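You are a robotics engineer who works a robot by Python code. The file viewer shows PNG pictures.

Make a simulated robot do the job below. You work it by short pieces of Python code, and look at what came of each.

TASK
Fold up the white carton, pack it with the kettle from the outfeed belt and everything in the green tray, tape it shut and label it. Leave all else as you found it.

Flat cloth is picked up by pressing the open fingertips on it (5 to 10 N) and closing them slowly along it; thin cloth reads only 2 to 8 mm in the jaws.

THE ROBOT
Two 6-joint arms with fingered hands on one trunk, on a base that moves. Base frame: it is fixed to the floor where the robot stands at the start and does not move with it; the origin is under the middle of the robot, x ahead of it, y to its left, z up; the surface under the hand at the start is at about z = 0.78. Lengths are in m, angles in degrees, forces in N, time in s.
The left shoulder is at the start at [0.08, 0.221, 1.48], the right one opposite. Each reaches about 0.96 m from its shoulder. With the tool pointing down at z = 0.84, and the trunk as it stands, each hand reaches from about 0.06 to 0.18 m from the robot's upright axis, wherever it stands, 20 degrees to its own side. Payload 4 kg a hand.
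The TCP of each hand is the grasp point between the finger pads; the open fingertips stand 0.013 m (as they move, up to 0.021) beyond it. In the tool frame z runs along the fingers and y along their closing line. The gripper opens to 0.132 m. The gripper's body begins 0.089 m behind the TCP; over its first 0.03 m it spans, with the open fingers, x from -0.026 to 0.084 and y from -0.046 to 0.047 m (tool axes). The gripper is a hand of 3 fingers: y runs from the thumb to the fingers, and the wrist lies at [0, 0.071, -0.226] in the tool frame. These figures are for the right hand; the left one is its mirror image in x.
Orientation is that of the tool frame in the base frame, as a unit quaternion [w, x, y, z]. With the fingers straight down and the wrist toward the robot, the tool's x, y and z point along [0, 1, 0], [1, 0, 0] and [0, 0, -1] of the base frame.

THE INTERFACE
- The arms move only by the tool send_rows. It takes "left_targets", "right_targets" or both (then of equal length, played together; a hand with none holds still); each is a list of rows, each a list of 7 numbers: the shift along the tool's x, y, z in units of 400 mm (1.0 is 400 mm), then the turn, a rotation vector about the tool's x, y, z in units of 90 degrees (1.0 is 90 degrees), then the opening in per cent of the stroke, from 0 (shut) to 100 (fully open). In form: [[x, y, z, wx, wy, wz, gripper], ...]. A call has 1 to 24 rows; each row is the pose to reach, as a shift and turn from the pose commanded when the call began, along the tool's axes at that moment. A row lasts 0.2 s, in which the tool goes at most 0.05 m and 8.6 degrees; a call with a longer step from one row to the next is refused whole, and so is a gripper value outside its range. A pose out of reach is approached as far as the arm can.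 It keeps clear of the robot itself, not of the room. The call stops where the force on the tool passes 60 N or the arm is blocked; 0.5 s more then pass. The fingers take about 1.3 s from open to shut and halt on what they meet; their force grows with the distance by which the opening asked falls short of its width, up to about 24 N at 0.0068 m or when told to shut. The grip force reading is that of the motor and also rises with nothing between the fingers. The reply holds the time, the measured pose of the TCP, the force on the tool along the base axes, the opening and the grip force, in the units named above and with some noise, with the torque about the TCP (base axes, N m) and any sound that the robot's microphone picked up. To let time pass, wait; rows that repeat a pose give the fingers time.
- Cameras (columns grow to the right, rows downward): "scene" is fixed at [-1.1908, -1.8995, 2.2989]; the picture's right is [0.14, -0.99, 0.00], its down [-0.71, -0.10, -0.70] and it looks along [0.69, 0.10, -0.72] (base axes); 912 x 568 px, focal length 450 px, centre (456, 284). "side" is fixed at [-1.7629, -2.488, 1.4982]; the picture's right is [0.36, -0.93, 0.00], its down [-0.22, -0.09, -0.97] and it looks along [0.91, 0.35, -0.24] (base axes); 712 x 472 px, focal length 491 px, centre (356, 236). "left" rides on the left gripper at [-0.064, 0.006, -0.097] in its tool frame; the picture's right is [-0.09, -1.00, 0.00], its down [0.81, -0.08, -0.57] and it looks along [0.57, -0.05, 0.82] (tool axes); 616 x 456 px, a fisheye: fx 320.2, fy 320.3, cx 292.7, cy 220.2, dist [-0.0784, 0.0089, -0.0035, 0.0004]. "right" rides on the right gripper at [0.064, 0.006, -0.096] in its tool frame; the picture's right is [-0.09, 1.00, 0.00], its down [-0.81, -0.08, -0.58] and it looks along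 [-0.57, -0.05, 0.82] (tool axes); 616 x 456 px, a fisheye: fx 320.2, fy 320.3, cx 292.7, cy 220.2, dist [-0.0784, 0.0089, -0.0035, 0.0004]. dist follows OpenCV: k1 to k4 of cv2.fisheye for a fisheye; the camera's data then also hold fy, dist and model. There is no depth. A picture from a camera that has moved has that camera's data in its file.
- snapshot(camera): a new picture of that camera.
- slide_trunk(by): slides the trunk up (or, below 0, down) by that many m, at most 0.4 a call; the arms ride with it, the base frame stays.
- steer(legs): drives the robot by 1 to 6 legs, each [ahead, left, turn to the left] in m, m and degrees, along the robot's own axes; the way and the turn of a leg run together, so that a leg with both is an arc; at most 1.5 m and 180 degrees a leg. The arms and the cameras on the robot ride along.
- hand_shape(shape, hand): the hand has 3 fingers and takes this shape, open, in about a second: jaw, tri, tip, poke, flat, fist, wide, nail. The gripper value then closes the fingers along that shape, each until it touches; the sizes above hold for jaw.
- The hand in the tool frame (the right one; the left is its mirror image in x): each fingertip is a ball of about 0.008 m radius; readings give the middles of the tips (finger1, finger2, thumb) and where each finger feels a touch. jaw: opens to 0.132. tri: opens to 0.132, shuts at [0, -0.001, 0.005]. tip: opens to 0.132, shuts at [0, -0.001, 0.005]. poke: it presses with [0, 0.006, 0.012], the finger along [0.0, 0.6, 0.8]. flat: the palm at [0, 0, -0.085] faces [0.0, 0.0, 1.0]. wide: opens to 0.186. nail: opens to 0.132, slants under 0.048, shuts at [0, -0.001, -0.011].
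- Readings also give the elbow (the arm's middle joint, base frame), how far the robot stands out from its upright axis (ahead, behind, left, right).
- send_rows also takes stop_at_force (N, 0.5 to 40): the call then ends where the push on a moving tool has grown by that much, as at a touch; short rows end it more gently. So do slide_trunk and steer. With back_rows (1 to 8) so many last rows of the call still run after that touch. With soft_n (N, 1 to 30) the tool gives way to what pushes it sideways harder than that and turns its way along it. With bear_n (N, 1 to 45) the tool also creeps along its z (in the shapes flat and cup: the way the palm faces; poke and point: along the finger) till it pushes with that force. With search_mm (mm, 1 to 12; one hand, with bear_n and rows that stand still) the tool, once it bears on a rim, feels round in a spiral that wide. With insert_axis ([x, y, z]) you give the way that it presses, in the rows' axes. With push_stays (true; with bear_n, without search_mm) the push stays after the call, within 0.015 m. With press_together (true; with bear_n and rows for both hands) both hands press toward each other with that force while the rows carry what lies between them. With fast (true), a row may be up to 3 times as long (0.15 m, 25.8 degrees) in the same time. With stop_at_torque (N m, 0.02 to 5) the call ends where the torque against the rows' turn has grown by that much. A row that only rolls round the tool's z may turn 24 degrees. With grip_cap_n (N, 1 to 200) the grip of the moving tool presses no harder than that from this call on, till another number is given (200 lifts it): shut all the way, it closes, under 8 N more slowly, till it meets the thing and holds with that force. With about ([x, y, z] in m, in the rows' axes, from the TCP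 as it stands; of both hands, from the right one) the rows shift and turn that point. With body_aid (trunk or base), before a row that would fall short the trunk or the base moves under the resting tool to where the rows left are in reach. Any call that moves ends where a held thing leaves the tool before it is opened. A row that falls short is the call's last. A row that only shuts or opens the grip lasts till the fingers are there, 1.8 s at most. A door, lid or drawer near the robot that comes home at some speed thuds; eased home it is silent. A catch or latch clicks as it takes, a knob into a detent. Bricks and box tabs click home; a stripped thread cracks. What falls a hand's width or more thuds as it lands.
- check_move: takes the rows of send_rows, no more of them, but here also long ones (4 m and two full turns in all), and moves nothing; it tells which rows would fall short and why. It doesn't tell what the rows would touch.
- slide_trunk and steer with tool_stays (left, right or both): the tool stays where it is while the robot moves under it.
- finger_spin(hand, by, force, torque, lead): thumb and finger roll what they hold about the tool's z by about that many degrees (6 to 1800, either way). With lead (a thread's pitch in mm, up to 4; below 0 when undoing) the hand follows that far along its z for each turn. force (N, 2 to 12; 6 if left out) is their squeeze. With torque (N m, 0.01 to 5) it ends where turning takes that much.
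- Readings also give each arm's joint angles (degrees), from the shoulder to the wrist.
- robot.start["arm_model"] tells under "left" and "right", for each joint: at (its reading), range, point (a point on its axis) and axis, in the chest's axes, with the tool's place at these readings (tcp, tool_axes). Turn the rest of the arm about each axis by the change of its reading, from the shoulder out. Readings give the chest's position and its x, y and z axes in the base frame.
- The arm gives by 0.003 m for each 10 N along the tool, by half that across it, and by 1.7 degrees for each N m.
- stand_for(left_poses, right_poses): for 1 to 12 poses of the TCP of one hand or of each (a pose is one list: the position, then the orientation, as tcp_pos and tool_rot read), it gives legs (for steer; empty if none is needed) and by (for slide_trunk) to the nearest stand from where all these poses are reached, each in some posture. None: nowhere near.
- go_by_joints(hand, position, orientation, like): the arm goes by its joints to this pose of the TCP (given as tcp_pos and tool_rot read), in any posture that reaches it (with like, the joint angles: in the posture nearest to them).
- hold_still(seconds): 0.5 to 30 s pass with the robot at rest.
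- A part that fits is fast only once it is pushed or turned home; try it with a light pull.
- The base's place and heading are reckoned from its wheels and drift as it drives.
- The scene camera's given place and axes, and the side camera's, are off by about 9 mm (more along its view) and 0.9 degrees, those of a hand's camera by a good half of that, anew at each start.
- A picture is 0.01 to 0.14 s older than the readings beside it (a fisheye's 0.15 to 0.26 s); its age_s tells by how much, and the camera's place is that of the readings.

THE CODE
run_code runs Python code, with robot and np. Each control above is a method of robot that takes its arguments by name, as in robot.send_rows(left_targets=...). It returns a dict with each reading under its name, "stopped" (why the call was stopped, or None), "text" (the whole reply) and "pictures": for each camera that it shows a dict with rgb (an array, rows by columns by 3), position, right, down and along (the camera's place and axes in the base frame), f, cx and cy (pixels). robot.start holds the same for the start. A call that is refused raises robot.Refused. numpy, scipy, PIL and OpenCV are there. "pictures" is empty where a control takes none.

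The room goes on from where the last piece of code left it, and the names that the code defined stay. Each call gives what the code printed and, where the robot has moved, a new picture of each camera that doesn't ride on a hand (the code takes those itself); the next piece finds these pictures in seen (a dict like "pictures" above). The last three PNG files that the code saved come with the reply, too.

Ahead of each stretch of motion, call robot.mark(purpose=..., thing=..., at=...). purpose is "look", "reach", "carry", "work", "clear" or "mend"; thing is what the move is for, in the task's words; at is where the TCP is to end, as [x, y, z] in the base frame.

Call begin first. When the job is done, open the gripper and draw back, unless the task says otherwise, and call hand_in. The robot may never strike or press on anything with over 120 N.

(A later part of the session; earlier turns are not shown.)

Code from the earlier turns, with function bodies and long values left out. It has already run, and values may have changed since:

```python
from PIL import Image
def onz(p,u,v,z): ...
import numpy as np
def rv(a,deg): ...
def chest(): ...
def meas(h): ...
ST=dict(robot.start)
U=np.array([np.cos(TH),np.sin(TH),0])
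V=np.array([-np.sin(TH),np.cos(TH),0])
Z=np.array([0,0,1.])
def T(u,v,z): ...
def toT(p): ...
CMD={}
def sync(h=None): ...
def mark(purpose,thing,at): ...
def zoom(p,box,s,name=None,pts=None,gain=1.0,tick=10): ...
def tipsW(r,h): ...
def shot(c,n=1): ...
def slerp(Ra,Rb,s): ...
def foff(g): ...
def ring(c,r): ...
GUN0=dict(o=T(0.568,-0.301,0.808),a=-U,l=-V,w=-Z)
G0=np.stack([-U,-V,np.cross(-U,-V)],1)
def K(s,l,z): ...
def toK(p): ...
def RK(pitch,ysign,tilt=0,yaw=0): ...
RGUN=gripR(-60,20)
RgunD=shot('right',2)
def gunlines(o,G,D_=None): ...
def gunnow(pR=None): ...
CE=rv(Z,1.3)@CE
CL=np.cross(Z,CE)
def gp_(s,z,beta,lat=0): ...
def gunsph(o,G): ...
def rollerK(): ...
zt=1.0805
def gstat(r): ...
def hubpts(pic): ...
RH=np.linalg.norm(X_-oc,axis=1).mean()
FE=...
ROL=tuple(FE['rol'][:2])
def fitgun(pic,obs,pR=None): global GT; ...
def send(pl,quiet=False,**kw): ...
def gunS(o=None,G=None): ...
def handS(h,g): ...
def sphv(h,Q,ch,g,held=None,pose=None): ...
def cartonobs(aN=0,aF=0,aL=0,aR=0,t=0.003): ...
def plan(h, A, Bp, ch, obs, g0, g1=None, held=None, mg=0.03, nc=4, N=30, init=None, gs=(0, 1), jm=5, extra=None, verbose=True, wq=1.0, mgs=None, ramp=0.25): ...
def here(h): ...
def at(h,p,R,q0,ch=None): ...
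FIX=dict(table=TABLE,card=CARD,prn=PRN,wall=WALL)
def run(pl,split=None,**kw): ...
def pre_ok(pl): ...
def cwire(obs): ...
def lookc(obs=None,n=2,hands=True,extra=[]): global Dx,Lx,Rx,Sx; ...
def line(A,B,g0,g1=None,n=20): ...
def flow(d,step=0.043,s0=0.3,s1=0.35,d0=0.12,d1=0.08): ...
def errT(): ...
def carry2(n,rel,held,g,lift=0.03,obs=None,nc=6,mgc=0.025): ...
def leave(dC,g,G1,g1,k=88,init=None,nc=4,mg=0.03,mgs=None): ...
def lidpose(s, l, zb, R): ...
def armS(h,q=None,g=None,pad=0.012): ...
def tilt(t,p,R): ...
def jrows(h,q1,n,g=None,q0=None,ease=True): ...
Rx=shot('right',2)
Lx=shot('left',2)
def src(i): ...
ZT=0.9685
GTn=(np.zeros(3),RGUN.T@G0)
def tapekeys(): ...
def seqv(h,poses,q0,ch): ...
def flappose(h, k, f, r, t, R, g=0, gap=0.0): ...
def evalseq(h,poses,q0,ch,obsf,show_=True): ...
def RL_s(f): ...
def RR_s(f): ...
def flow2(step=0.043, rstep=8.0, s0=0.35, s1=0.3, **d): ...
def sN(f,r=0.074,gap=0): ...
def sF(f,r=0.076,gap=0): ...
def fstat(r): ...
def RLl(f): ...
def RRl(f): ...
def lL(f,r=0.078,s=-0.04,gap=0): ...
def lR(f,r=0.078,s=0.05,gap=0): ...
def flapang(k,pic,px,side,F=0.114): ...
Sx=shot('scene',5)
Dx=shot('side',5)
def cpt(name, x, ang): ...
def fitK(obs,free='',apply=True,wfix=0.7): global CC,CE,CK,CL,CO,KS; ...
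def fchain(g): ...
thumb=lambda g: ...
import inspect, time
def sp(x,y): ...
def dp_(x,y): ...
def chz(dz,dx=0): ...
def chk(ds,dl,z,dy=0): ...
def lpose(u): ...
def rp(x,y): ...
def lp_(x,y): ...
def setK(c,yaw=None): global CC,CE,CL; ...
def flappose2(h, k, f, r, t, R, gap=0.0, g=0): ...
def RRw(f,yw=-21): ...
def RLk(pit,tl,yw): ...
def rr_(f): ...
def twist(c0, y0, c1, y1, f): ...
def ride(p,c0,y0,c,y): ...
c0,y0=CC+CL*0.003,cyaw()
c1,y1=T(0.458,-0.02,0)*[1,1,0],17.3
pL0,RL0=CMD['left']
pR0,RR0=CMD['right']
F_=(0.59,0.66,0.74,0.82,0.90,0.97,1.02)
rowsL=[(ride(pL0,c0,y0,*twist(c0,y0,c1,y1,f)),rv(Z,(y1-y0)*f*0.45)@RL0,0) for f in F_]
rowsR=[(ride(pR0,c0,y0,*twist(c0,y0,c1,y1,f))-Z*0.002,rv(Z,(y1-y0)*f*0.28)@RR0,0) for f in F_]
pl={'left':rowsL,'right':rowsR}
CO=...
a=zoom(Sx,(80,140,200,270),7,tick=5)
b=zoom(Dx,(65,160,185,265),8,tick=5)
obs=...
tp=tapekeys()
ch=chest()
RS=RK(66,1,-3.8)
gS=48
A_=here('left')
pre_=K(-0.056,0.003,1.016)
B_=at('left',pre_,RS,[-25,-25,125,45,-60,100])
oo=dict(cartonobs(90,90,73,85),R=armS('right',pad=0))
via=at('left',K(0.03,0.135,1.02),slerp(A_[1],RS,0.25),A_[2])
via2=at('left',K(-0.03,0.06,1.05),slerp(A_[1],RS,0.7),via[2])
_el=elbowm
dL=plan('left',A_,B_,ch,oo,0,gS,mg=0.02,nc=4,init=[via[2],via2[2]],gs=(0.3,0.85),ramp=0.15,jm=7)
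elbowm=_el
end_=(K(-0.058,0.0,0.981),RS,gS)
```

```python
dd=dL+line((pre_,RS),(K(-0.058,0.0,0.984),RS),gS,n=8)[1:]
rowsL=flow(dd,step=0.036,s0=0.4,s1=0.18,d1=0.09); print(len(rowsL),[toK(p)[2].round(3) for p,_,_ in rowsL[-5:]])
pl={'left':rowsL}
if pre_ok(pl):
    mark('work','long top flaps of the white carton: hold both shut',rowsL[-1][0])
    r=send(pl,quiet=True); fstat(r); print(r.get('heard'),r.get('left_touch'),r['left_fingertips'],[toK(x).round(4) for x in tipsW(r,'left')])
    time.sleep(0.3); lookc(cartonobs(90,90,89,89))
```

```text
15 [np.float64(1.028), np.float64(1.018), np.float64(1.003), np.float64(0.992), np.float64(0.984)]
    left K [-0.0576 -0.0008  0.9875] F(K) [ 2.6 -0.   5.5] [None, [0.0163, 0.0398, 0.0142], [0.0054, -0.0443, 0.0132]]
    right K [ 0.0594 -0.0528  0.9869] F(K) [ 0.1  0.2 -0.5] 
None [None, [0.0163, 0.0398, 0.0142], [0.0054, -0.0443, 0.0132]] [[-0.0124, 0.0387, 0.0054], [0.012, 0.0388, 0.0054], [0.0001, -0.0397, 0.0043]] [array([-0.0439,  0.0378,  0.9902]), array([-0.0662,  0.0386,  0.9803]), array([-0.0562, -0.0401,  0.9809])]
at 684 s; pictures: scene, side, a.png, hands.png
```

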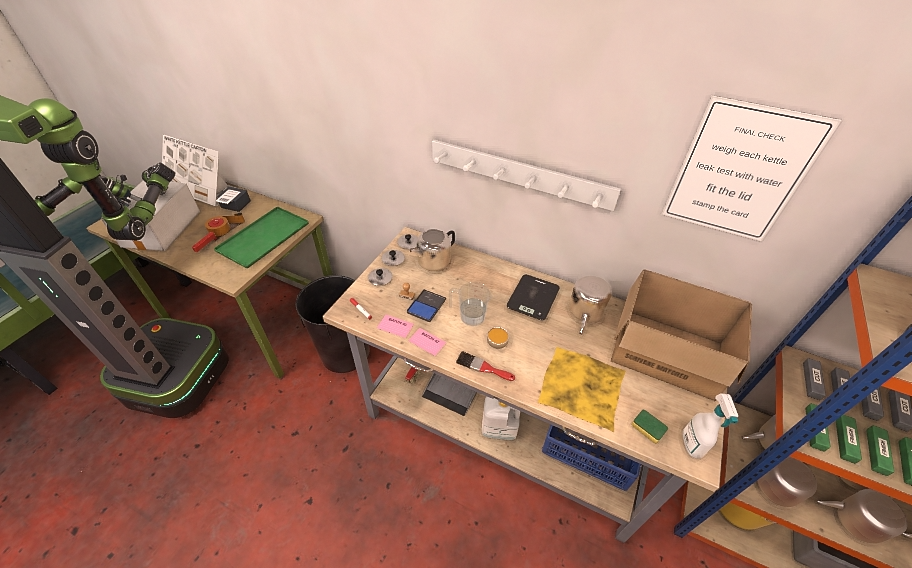

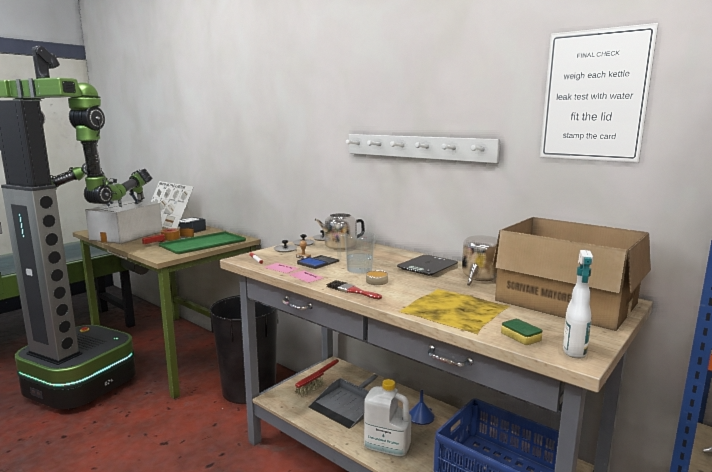

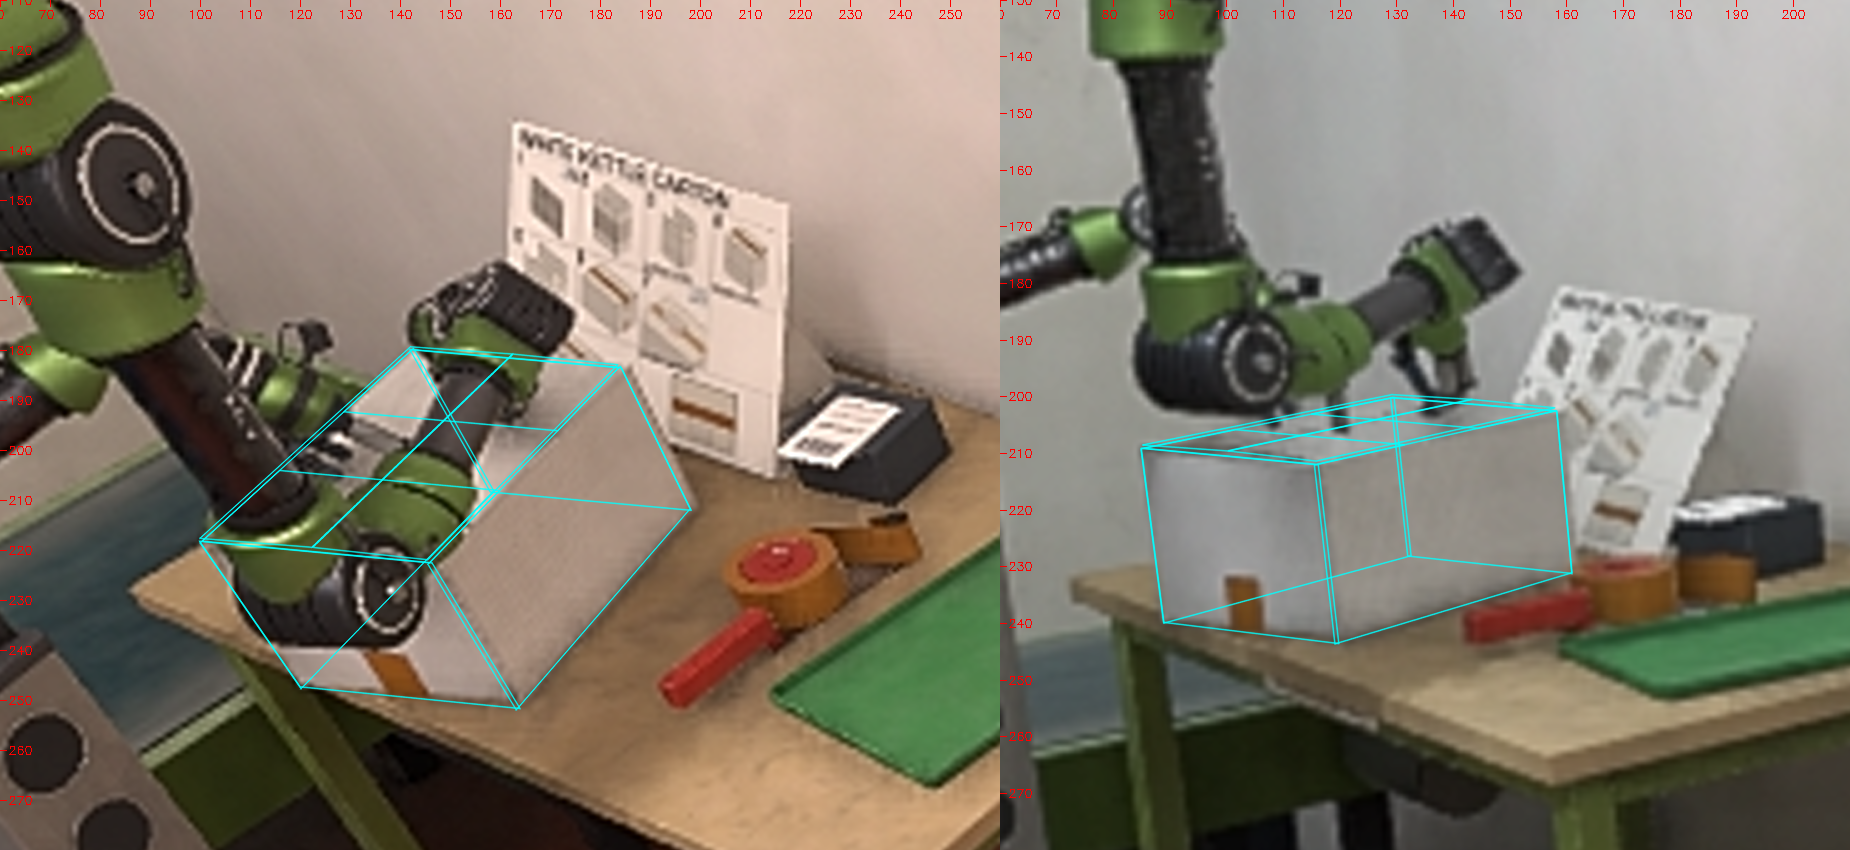

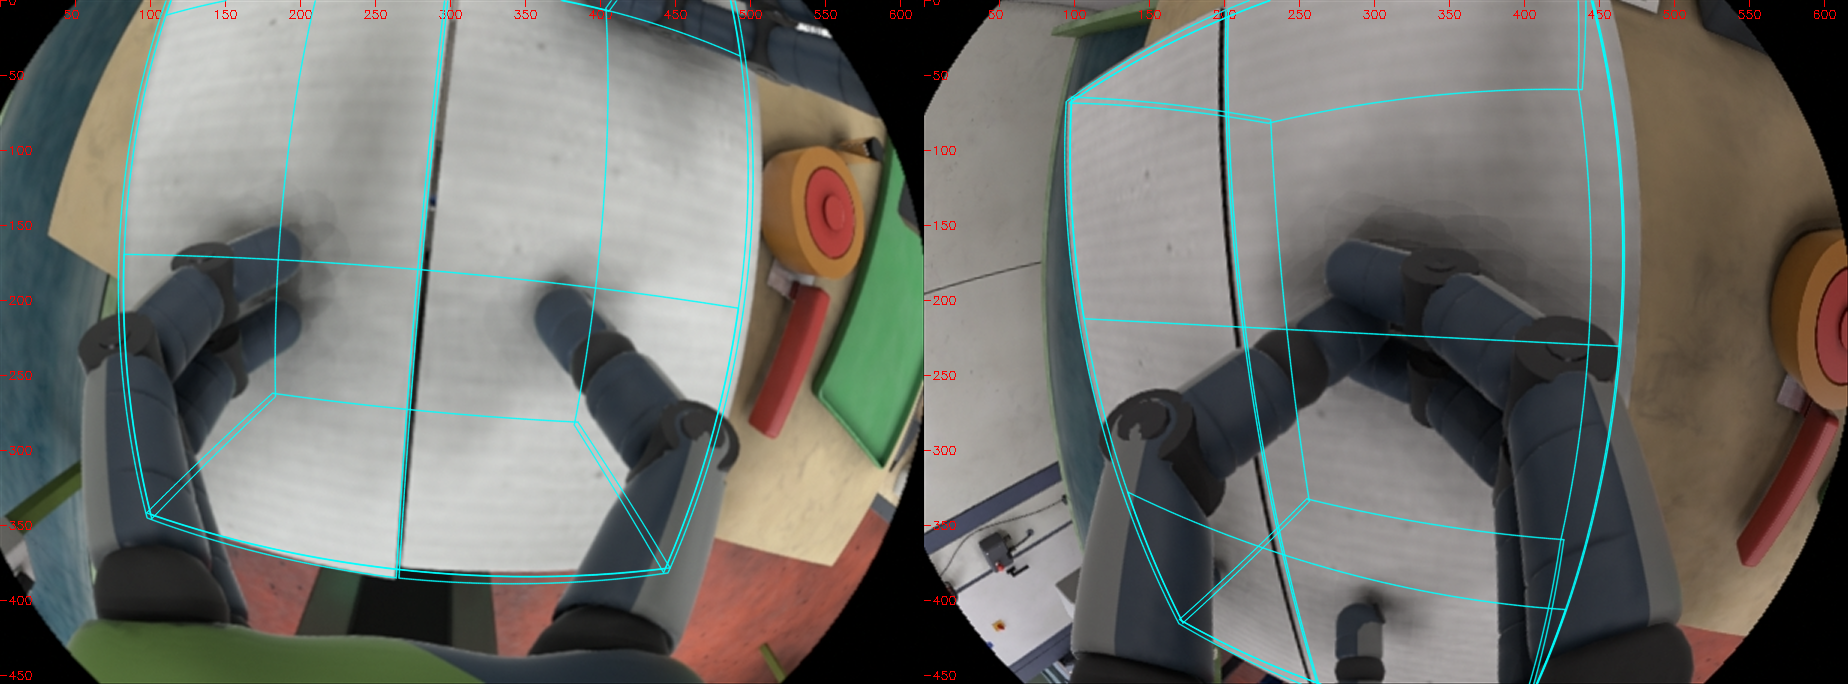

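```python
mark('work','long top flaps of the white carton: hold both shut',CMD['left'][0])
r=send({'left':[(CMD['left'][0],CMD['left'][1],gS)]*3},quiet=True,bear_n=14,insert_axis=[float(x) for x in CMD['left'][1].T@(-Z)],push_stays=True); fstat(r); print([toK(x).round(4) for x in tipsW(r,'left')],r.get('left_touch'))
sync('right'); ch=chest()
BOXC=(K(0,0,(0.78+ZT)/2),np.stack([CE,CL,Z],1),np.array([0.166,0.116,(ZT-0.78)/2]))
o=GUN0['o']; A_=here('right'); B_=at('right',o+Z*0.10,RGUN,[27,4,90,-140,101,-143]); print(B_[2].round())
oo=dict(FIX,box=BOXC,L=armS('left',pad=0),gun=gunS()); print(list(oo))
via=at('right',K(0.05,-0.17,1.03),slerp(A_[1],RGUN,0.35),A_[2])
dR=plan('right',A_,B_,ch,oo,0,108,mg=0.03,nc=4,init=[via[2],(via[2]+B_[2])/2],gs=(0.25,0.9),ramp=0.3,jm=6)
for i in range(0,121,12): print(toK(dR[i][0]).round(3),round(dR[i][2]),plan.Q[i].round())
_=evalseq('right',[(o+Z*z,RGUN,108) for z in (0.10,0.05,0.0)],B_[2],ch,lambda i:{k:v for k,v in oo.items() if k!='gun'})
```

```text
left K [-0.0597 -0.0005  0.9836] F(K) [1.2 0.9 7.5] [None, [0.0162, 0.0407, 0.0152], [0.0047, -0.0442, 0.0138]]
    right K [ 0.0591 -0.0528  0.9872] F(K) [0.  0.1 0.8] 
[array([-0.0461,  0.0381,  0.9862]), array([-0.0682,  0.0397,  0.9749]), array([-0.0581, -0.0399,  0.9771])] [None, [0.0162, 0.0407, 0.0152], [0.0047, -0.0442, 0.0138]]
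[  20.    1.   98. -136.  108. -126.]
['table', 'card', 'prn', 'wall', 'box', 'L', 'gun']
 plan right rows 7 len 0.31 jm [87. 63. 28. 28.  7. 46.] elb 0.061 {'box': 0.029} cost 0.02
[ 0.059 -0.053  0.987] 0 [  -9.   -3.  108. -118.   78.  -90.]
[ 0.06  -0.076  1.018] 0 [  -5.   -3.  112. -118.   84.  -90.]
[ 0.059 -0.101  1.028] 0 [  -2.   -2.  114. -119.   89.  -91.]
[ 0.058 -0.125  1.026] 8 [   1.   -2.  114. -120.   93.  -93.]
[ 0.056 -0.151  1.015] 25 [   4.   -2.  113. -121.   97.  -96.]
[ 0.052 -0.176  0.999] 42 [   6.   -1.  112. -123.  100. -101.]
[ 0.049 -0.201  0.981] 58 [   9.   -1.  109. -125.  102. -105.]
[ 0.045 -0.226  0.962] 75 [  12.   -1.  107. -127.  104. -110.]
[ 0.04  -0.251  0.944] 91 [  15.   -1.  104. -130.  106. -115.]
[ 0.036 -0.277  0.926] 108 [  17.   -0.  101. -133.  107. -120.]
[ 0.031 -0.302  0.909] 108 [  20.    1.   98. -136.  108. -126.]
   [ 0.031 -0.302  0.909] [  20.    1.   98. -136.  108. -126.] e0.000 jm6 el0.087 {}
   [ 0.031 -0.302  0.859] [  20.    1.   89. -137.  102. -132.] e0.000 jm12 el0.088 {}
   [ 0.031 -0.302  0.809] [  20.    2.   79. -138.   96. -138.] e0.000 jm19 el0.096 {'table': (0.015, 14)}
at 686 s; pictures: scene, side
```

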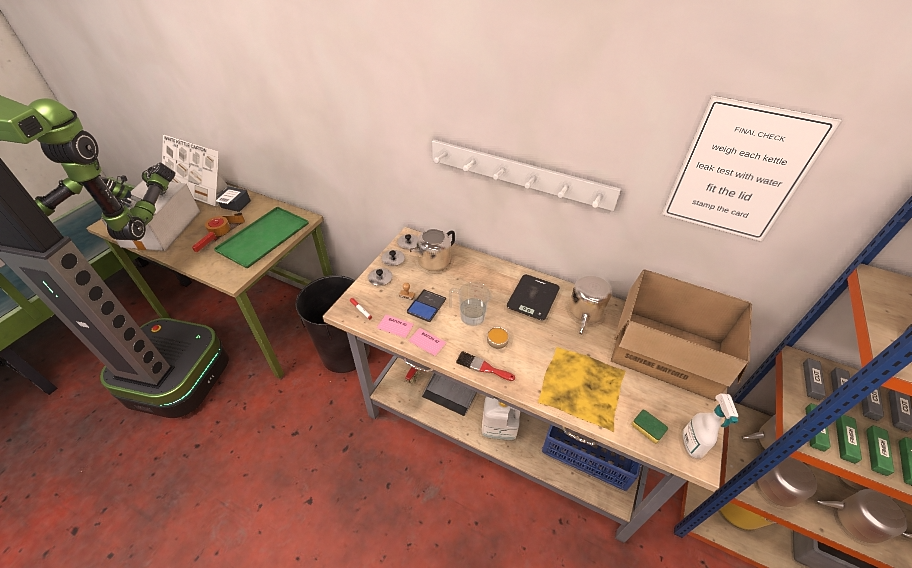

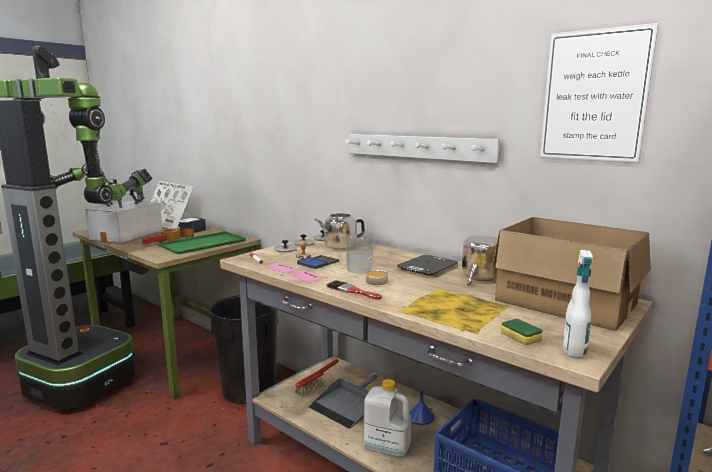

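```python
rowsR=flow(dR,step=0.042,s0=0.35,s1=0.4); print(len(rowsR))
pl={'right':rowsR}
if pre_ok(pl):
    mark('reach','tape gun',o)
    r=send(pl,quiet=True,grip_cap_n=200); fstat(r); print(r.get('heard'),[toK(x).round(4) for x in tipsW(r,'left')],r['right_fingertips'])
    time.sleep(0.3); RgunF=shot('right',4); Lx=shot('left',2)
    gl=gunlines(o,G0)+[ring(o+0.0255*Z,RH)]
    Image.fromarray(np.hstack([zoom(Lx,(0,0,616,456),1.5,tick=50,pts=cwire(cartonobs(90,90,90,90))),zoom(RgunF,(0,0,616,456),1.5,tick=50,pts=gl)])).save('hands.png')
```

```text
10
    left K [-0.0581 -0.0031  0.9815] F(K) [ 1.2  2.  13.3] [None, [0.0155, 0.0427, 0.0141], [0.0049, -0.0443, 0.0147]]
    right K [ 0.0309 -0.2999  0.9103] F(K) [-0.  -0.9  0.5] 
None [array([-0.0444,  0.0355,  0.9839]), array([-0.068 ,  0.0385,  0.9747]), array([-0.0563, -0.0434,  0.9755])] [[0.0121, 0.0728, 0.0036], [-0.012, 0.0756, 0.0044], [-0.0011, -0.0756, 0.0025]]
at 691 s; pictures: scene, side, hands.png
```

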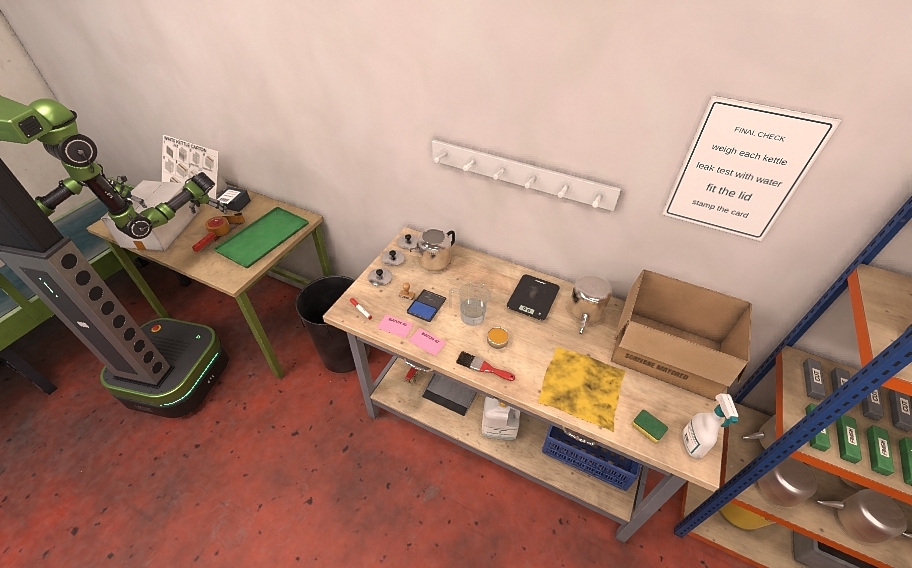

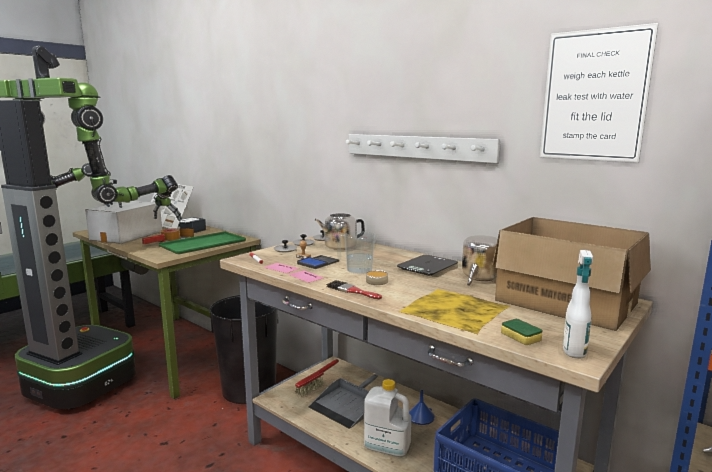

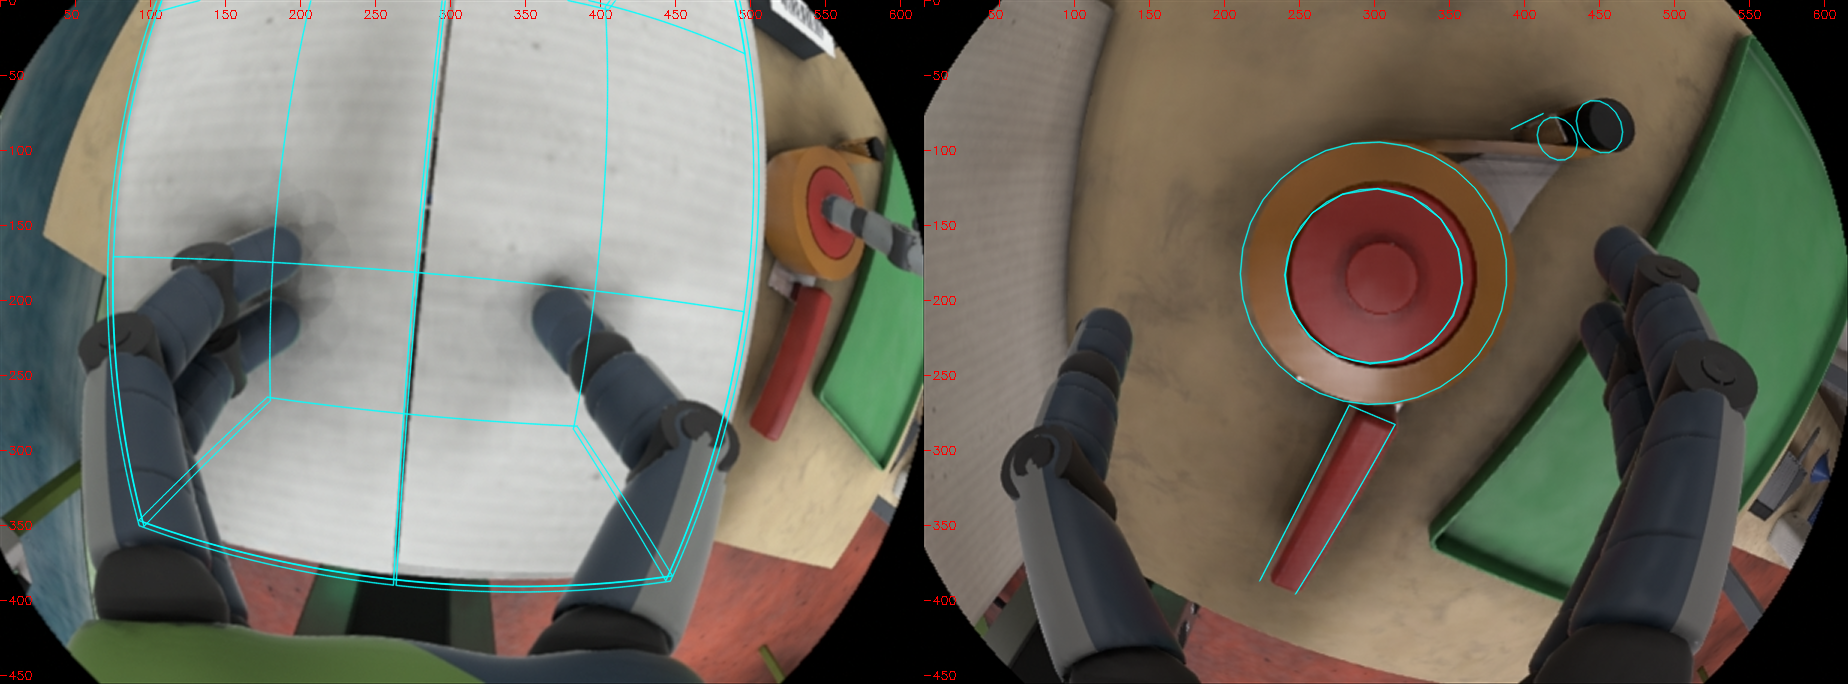

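```python
oc=onz(RgunF,*rp(1382,275),0.8345); hp,_=hubpts(RgunF); X_=np.array([onz(RgunF,x,y,0.8345) for x,y in hp]); print(toT(oc).round(4),toT(X_.mean(0)).round(4),np.linalg.norm(X_-X_.mean(0),axis=1).mean().round(4),RH,toT(o))
o2=X_.mean(0); o2[2]=0.809
rc=onz(RgunF,*rp(1610,124),0.835); print('roller in gun frame',(G0.T@(rc-o2)).round(4),np.round(ROL,4),FE['rol'].round(4))
rim=[onz(RgunF,*rp(*p),0.80) for p in ((1432,530),(1500,440),(1580,340),(1650,240),(1700,145))]
S_,r_=handS('right',104); W_=o2+S_@RGUN.T; low=W_[:,2]-r_<0.82
rl=np.vstack([np.linspace(a,b,20) for a,b in zip(rim[:-1],rim[1:])])
print('rim clearance',min(np.linalg.norm((rl-w)[:,:2],axis=1).min()-rr for w,rr in zip(W_[low],r_[low])).round(4),'lowest',(W_[:,2]-r_).min().round(4))
```

```text
[ 0.569  -0.3031  0.8345] [ 0.5671 -0.305   0.8345] 0.0367 0.03551457705633452 [ 0.5665 -0.3005  0.809 ]
roller in gun frame [-0.1074  0.0586  0.026 ] [-0.104   0.0588] [-0.104   0.0588  0.026 ]
rim clearance 0.0302 lowest 0.7937
at 691 s; pictures: none, as the robot has not moved
```

```python
og=T(0.568,-0.304,0.810); p0=CMD['right'][0]
rows=[(og+(p0-og)*f,RGUN,g) for f,g in ((0.85,108),(0.6,108),(0.35,106),(0.15,104),(0.04,102),(0,100))]
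r=send({'right':rows},quiet=True); fstat(r); print(r.get('heard'))
if not r['bad'] and abs(r['right_force'][2])<5:
    time.sleep(0.3); RgunG=shot('right',2)
    r=send({'right':[(og,RGUN,0)]},quiet=True); print(r['right_grip_width'],r['right_grip_force'],r['right_fingertips'],r.get('right_touch')); fstat(r)
    time.sleep(0.3); RgunH=shot('right',3); GRIP1=meas('right')
    Image.fromarray(np.hstack([zoom(RgunD,(0,0,616,456),1.5,tick=50),zoom(RgunH,(0,0,616,456),1.5,tick=50)])).save('hands.png')
```

```text
left K [-0.0583 -0.0027  0.9813] F(K) [-1.4  1.8 14.5] [None, [0.0155, 0.0428, 0.0137], [0.0049, -0.0429, 0.0141]]
    right K [ 0.0347 -0.3063  0.8102] F(K) [ 0.3 -0.1  0.5] 
None
0.0987 24.0 [[0.0119, 0.0599, 0.0062], [-0.0119, 0.0597, 0.0052], [-0.0009, -0.0566, 0.0048]] [[0.0103, 0.0541, 0.0046], [-0.011, 0.0548, 0.0047], [0.0002, -0.0491, 0.0032]]
    left K [-0.0582 -0.0028  0.9813] F(K) [-1.4  1.3 14.7] [None, [0.0158, 0.0422, 0.0145], [0.0048, -0.0422, 0.0133]]
    right K [ 0.0351 -0.3065  0.8097] F(K) [ 0.3 -0.1  0.5] [[0.0103, 0.0541, 0.0046], [-0.011, 0.0548, 0.0047], [0.0002, -0.0491, 0.0032]]
at 696 s; pictures: scene, side, hands.png
```

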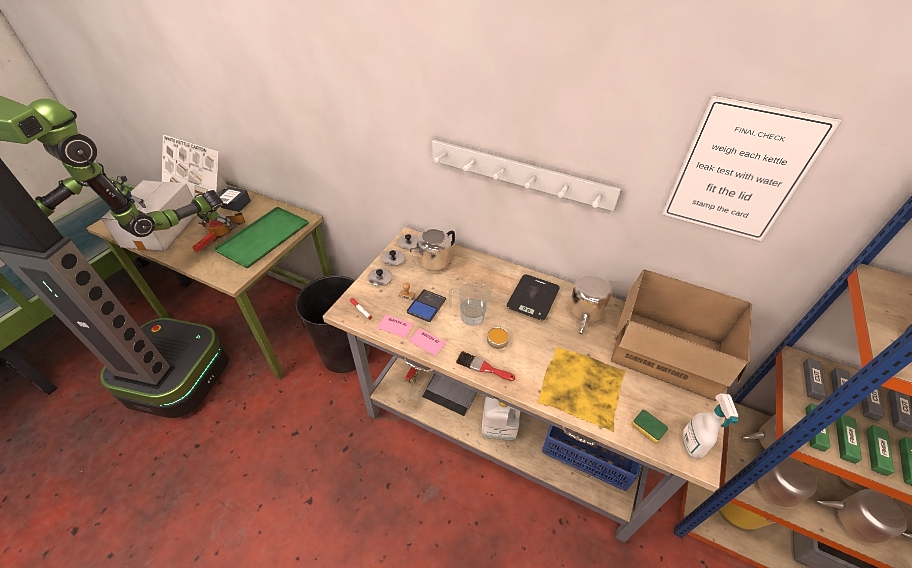

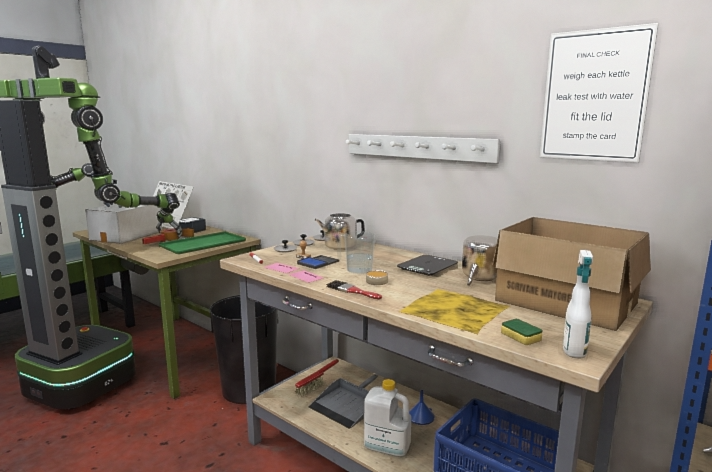

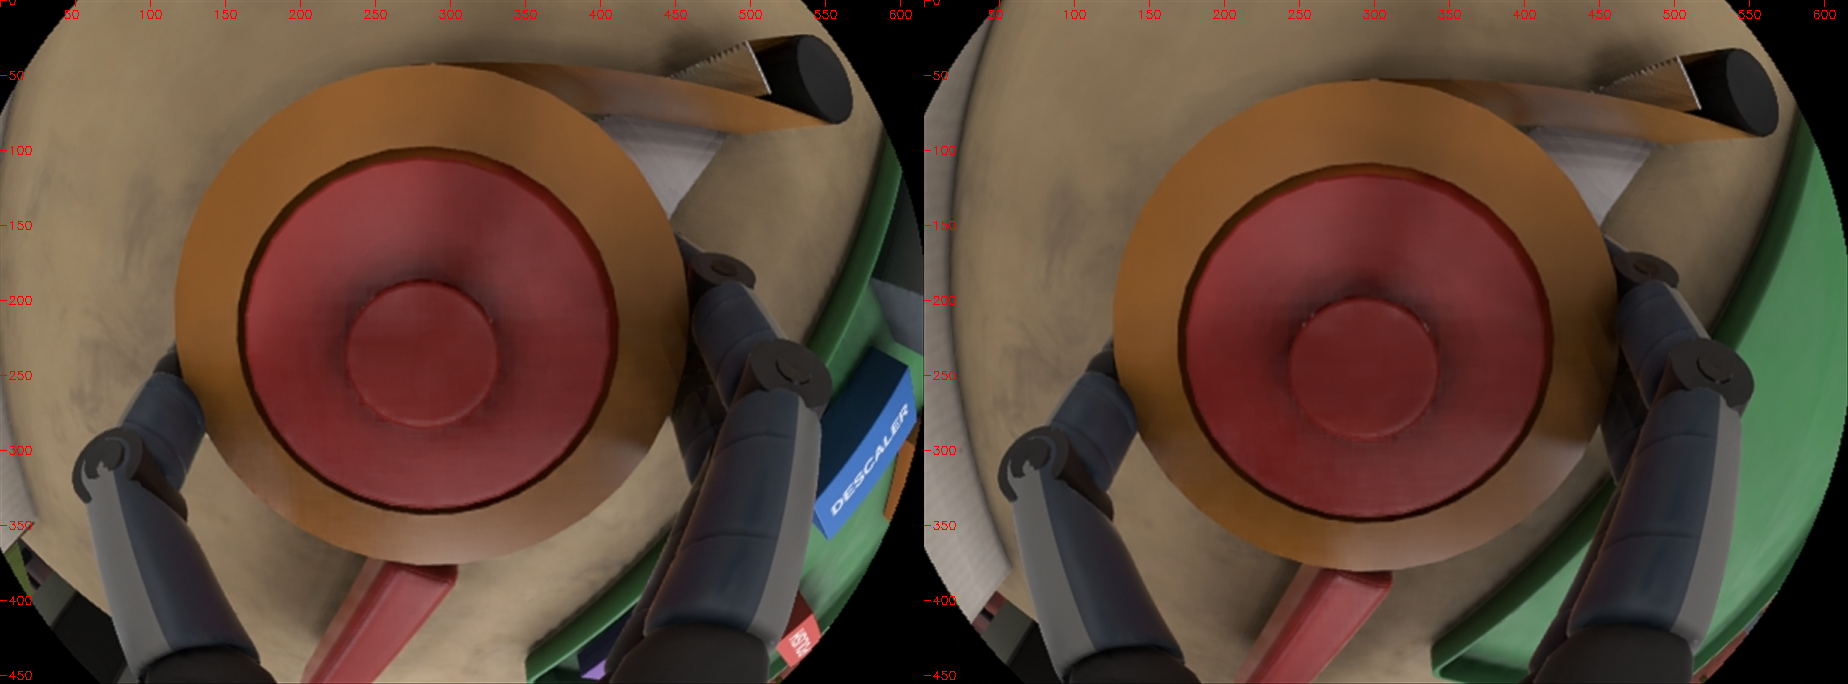

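```python
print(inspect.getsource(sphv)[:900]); print('zt',zt)
GT=GTn
fitgun(RgunH,dict(rol=rp(1752,93),tip=rp(1680,57),base=rp(1700,108),tip2=rp(1592,91)),GRIP1); GT_pick=GT
GHOME=gunnow(GRIP1); print(toT(GHOME[0]).round(4))
ZT=0.9665; BOXC=(K(0,0,(0.78+ZT)/2),np.stack([CE,CL,Z],1),np.array([0.166,0.116,(ZT-0.78)/2]))
held=gunsph(GT[0],GT[1]); ch=chest()
LAB=(T(0.752,-0.23,0.856),np.stack([U,V,Z],1),np.array([0.063,0.044,0.003]))
oo=dict(FIX,box=BOXC,L=armS('left',pad=0),lab=LAB)
A0=here('right'); A_=at('right',A0[0]+Z*0.035,A0[1],A0[2])
s1=gp_(0.197,ZT-0.045,-3); B_=at('right',s1[0],s1[1],[-7,27,50,-73,47,-54]); print(B_[2].round())
v1=at('right',K(0.08,-0.27,1.0),slerp(A_[1],B_[1],0.3),A_[2]); v2=at('right',K(0.22,-0.15,1.08),slerp(A_[1],B_[1],0.75),B_[2]); print(v1[2].round(),v2[2].round())
dG=plan('right',A_,B_,ch,oo,0,0,held=held,mg=0.035,nc=5,N=36,init=[v1[2],v2[2]],ramp=0.3,jm=6,mgs=dict(card=0.045,lab=0.05,prn=0.045))
for i in range(0,121,10): print(toK(dG[i][0]).round(3),plan.Q[i].round(),toK(gunnow(dG[i][:2])[0]+gunnow(dG[i][:2])[1]@np.r_[ROL,0]).round(3))
```

```text
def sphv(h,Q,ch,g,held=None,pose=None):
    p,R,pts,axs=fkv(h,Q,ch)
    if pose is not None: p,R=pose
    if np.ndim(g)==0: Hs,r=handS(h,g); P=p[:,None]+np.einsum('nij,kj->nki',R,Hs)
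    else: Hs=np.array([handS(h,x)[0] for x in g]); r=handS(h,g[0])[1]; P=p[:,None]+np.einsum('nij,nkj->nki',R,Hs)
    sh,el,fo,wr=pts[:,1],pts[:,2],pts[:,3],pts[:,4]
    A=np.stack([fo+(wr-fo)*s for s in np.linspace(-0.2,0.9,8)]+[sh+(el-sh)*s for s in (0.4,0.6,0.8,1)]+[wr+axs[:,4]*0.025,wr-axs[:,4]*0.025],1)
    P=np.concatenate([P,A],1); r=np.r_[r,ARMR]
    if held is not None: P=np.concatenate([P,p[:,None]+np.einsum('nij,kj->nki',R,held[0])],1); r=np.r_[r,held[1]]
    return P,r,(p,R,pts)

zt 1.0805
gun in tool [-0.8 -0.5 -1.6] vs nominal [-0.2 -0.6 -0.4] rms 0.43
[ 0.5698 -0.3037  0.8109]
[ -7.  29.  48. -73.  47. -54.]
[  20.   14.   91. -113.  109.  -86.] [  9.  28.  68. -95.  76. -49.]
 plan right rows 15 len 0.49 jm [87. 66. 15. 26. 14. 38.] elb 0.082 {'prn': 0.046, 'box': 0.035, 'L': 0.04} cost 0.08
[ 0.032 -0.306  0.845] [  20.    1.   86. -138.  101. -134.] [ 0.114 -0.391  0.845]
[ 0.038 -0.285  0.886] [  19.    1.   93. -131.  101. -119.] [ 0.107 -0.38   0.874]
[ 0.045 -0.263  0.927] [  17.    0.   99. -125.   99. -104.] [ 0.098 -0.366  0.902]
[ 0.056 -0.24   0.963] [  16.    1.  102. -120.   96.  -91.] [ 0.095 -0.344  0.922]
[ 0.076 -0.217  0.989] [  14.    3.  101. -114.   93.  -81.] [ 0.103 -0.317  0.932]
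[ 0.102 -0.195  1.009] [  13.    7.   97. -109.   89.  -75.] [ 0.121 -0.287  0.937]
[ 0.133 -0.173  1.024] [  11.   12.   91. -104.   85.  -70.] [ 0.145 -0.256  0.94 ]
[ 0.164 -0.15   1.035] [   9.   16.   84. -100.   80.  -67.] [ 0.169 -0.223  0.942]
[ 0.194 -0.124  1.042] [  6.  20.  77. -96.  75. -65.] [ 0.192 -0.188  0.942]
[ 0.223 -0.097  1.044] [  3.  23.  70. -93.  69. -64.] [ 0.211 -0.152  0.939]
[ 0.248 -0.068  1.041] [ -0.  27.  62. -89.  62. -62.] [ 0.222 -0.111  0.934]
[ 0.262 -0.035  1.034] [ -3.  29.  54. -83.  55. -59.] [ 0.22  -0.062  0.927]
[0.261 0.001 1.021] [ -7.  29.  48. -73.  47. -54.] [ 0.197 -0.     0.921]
at 696 s; pictures: none, as the robot has not moved
```

```python
dd=line(A0,A_,0,0,6)[:-1]+dG
rows=flow(dd,step=0.036,s0=0.3,s1=0.3,d1=0.10); print(len(rows))
if pre_ok({'right':rows}):
    mark('carry','tape gun',rows[-1][0])
    r=run({'right':rows},quiet=True) if False else send({'right':rows},quiet=True)
    fstat(r); print(r.get('heard'),r['right_grip_width'],r.get('right_touch'))
    time.sleep(0.4); Rx=shot('right',4); Lx=shot('left',2); print(rollerK())
    w_=[np.array([K(-0.166,0,ZT),K(0.166,0,ZT),K(0.166,0,0.78)]),np.array([K(0.166,0.116,ZT),K(0.166,-0.116,ZT),K(0.166,-0.116,0.78),K(0.166,0.116,0.78),K(0.166,0.116,ZT)]),np.array([K(0.166,-0.116,ZT),K(-0.166,-0.116,ZT)])]
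    Image.fromarray(np.hstack([zoom(Rx,(0,0,616,456),1.5,tick=50,pts=w_),zoom(Rx,(400,0,616,160),4.275,tick=10,gain=1.6)])).save('hands.png')
    lookc(cartonobs(90,90,90,90),hands=False)
```

```text
19
    left K [-0.058  -0.001   0.9811] F(K) [-2.2  1.2 14.5] [None, [0.0159, 0.0424, 0.0142], [0.0048, -0.0424, 0.0141]]
    right K [0.2621 0.002  1.0223] F(K) [-0.2 -0.7 -3.9] [[0.0102, 0.0534, 0.0051], [-0.011, 0.055, 0.0051], [-0.0009, -0.0496, 0.0039]]
None 0.0983 [[0.0102, 0.0534, 0.0051], [-0.011, 0.055, 0.0051], [-0.0009, -0.0496, 0.0039]]
(array([0.1978, 0.0004, 0.923 ]), -3.0)
at 701 s; pictures: scene, side, hands.png, a.png
```

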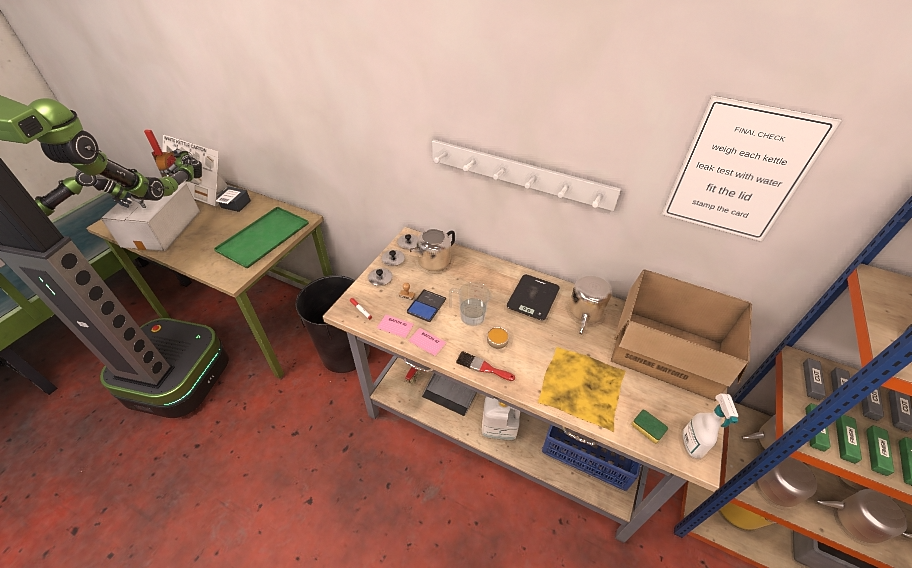

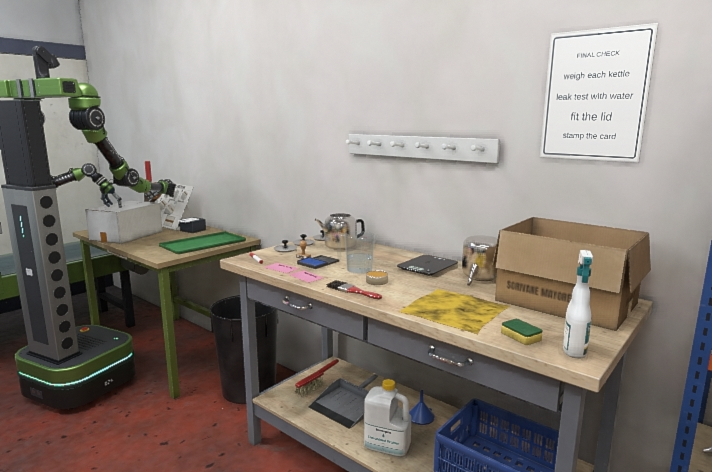

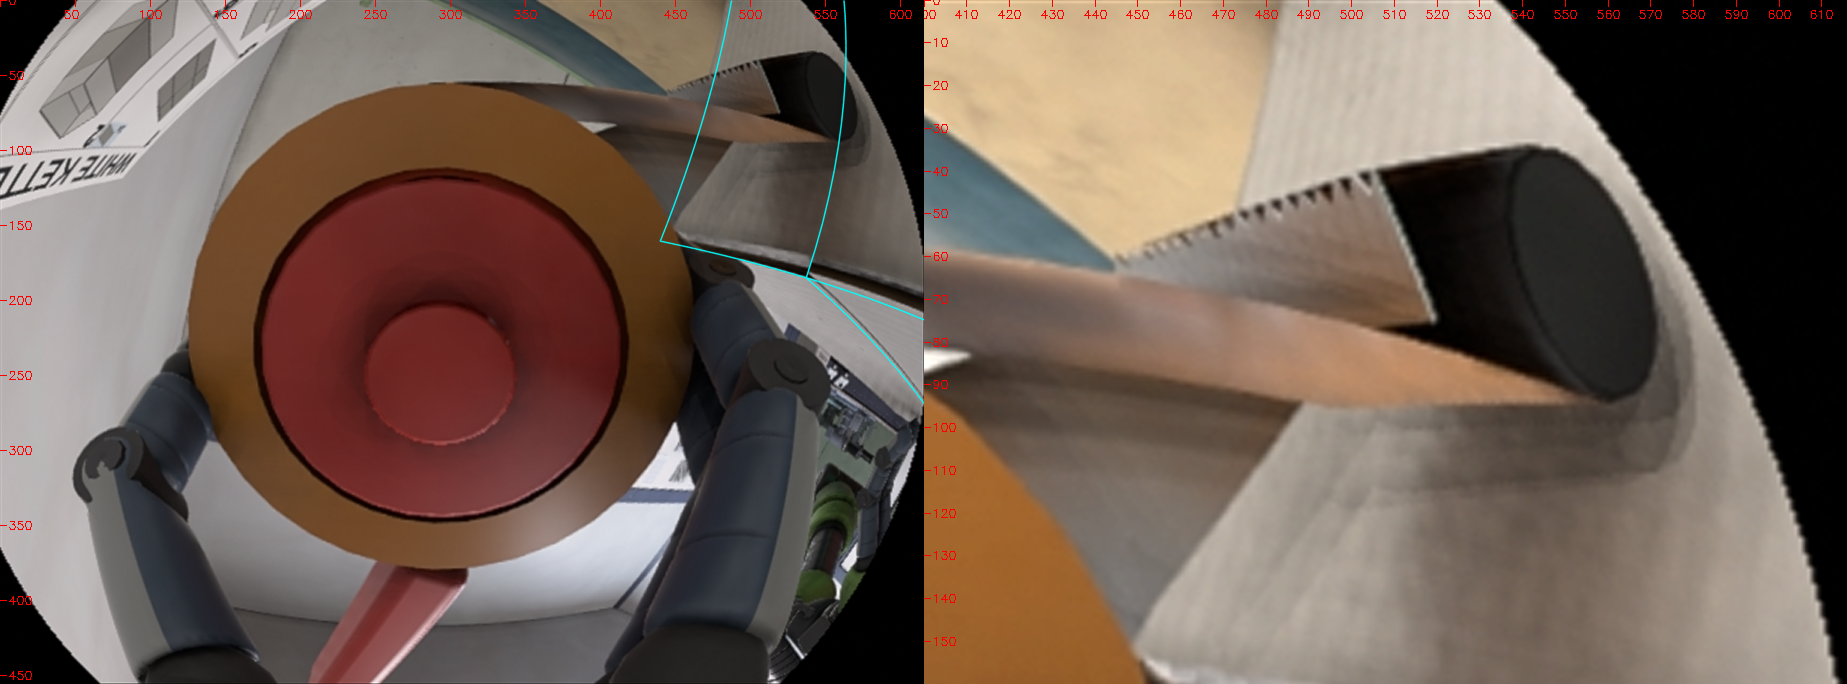

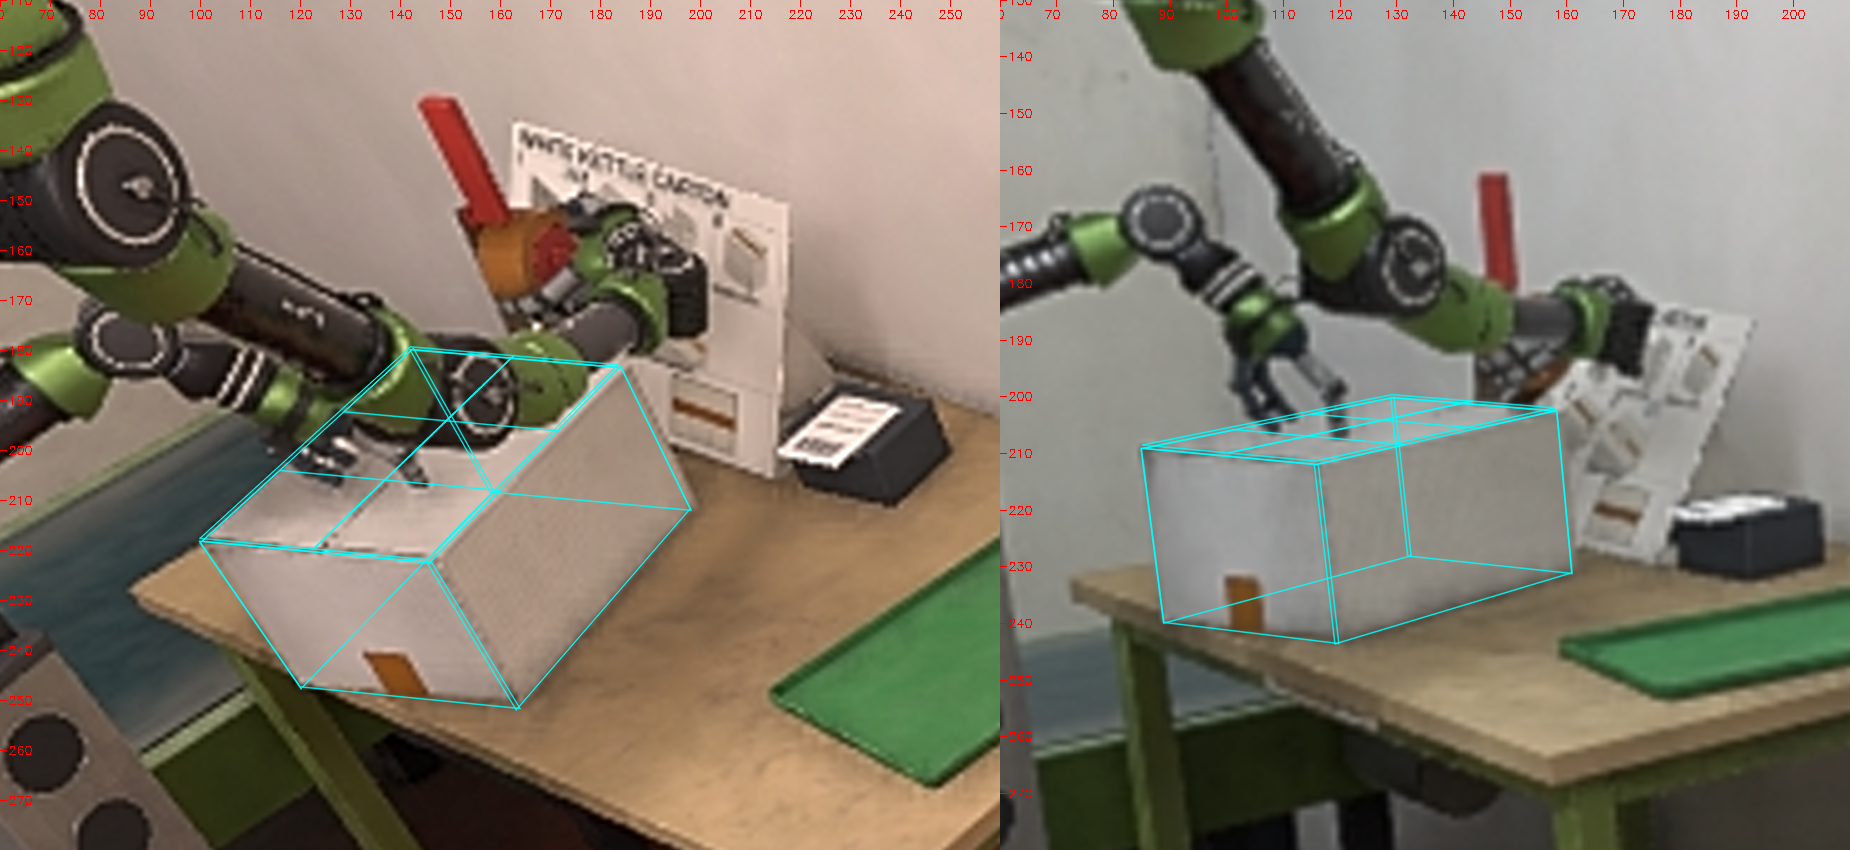

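```python
sync('right'); fitgun(Rx,dict(rol=(554,64.5),tip=(506.5,40),base=(519.5,75),tip2=(445,60))); print(rollerK())
(sk,lk,zk),bk=rollerK()
rows=[gp_(s_,z_,-3,0.0) for s_,z_ in ((0.192,ZT-0.049),(0.187,ZT-0.053),(0.182,ZT-0.054),(0.177,ZT-0.054),(0.172,ZT-0.054))]
mark('work','tape on the white carton: start on the far end wall',rows[-1][0])
r=send({'right':rows},quiet=True,stop_at_force=5); gstat(r); print(r.get('heard'))
time.sleep(0.3); Rx=shot('right',3)
Image.fromarray(np.hstack([zoom(Rx,(0,0,616,456),1.5,tick=50,pts=w_),zoom(Rx,(400,0,616,160),4.275,tick=10,gain=1.6)])).save('hands.png')
```

```text
gun in tool [-1.6 -0.6 -1.9] vs nominal [-1.5  0.2 -0.7] rms 0.45
(array([0.197 , 0.0003, 0.924 ]), -3.3)
t 702.4 stopped: stopped in row 4 (right hand): the force on the tool changed by as much as was asked; the commanded pose now lies on the row's line, as far along as the tool got
  right T [0.6947 0.0517 1.0119] F(T) [ 1.4  1.2 -4. ] tq [ 0.04 -0.21  0.04] w 0.0968 gf 24.4 q [ -6.  27.  49. -72.  50. -56.] err [0. 0. 0.] 0.0
   | left_still pressing with: 14
   | left_touch: [-, [0.0165, 0.0417, 0.014], [0.0049, -0.0417, 0.0142]]
   | right_touch: [[0.0107, 0.053, 0.0052], [-0.011, 0.0542, 0.0049], [0.0001, -0.0513, 0.0034]]
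   | right joints allow a turn about the tool's z of: [150.0, -30.0]
   | heard: rip
   | stops so far: 1, the hardest at 64 N
   | stopped in row 4 (right hand): the force on the tool changed by as much as was asked; the commanded pose now lies on the row's line, as far along as the tool got
roller (array([0.1868, 0.0004, 0.9127]), -2.4) FR [ 1.7  0.8 -4. ] tq [-0.02 -0.21  0.04] FL [-1.5  1.2 14.5] left at [-0.058  -0.001   0.9811]
rip
at 702 s; pictures: scene, side, hands.png
```

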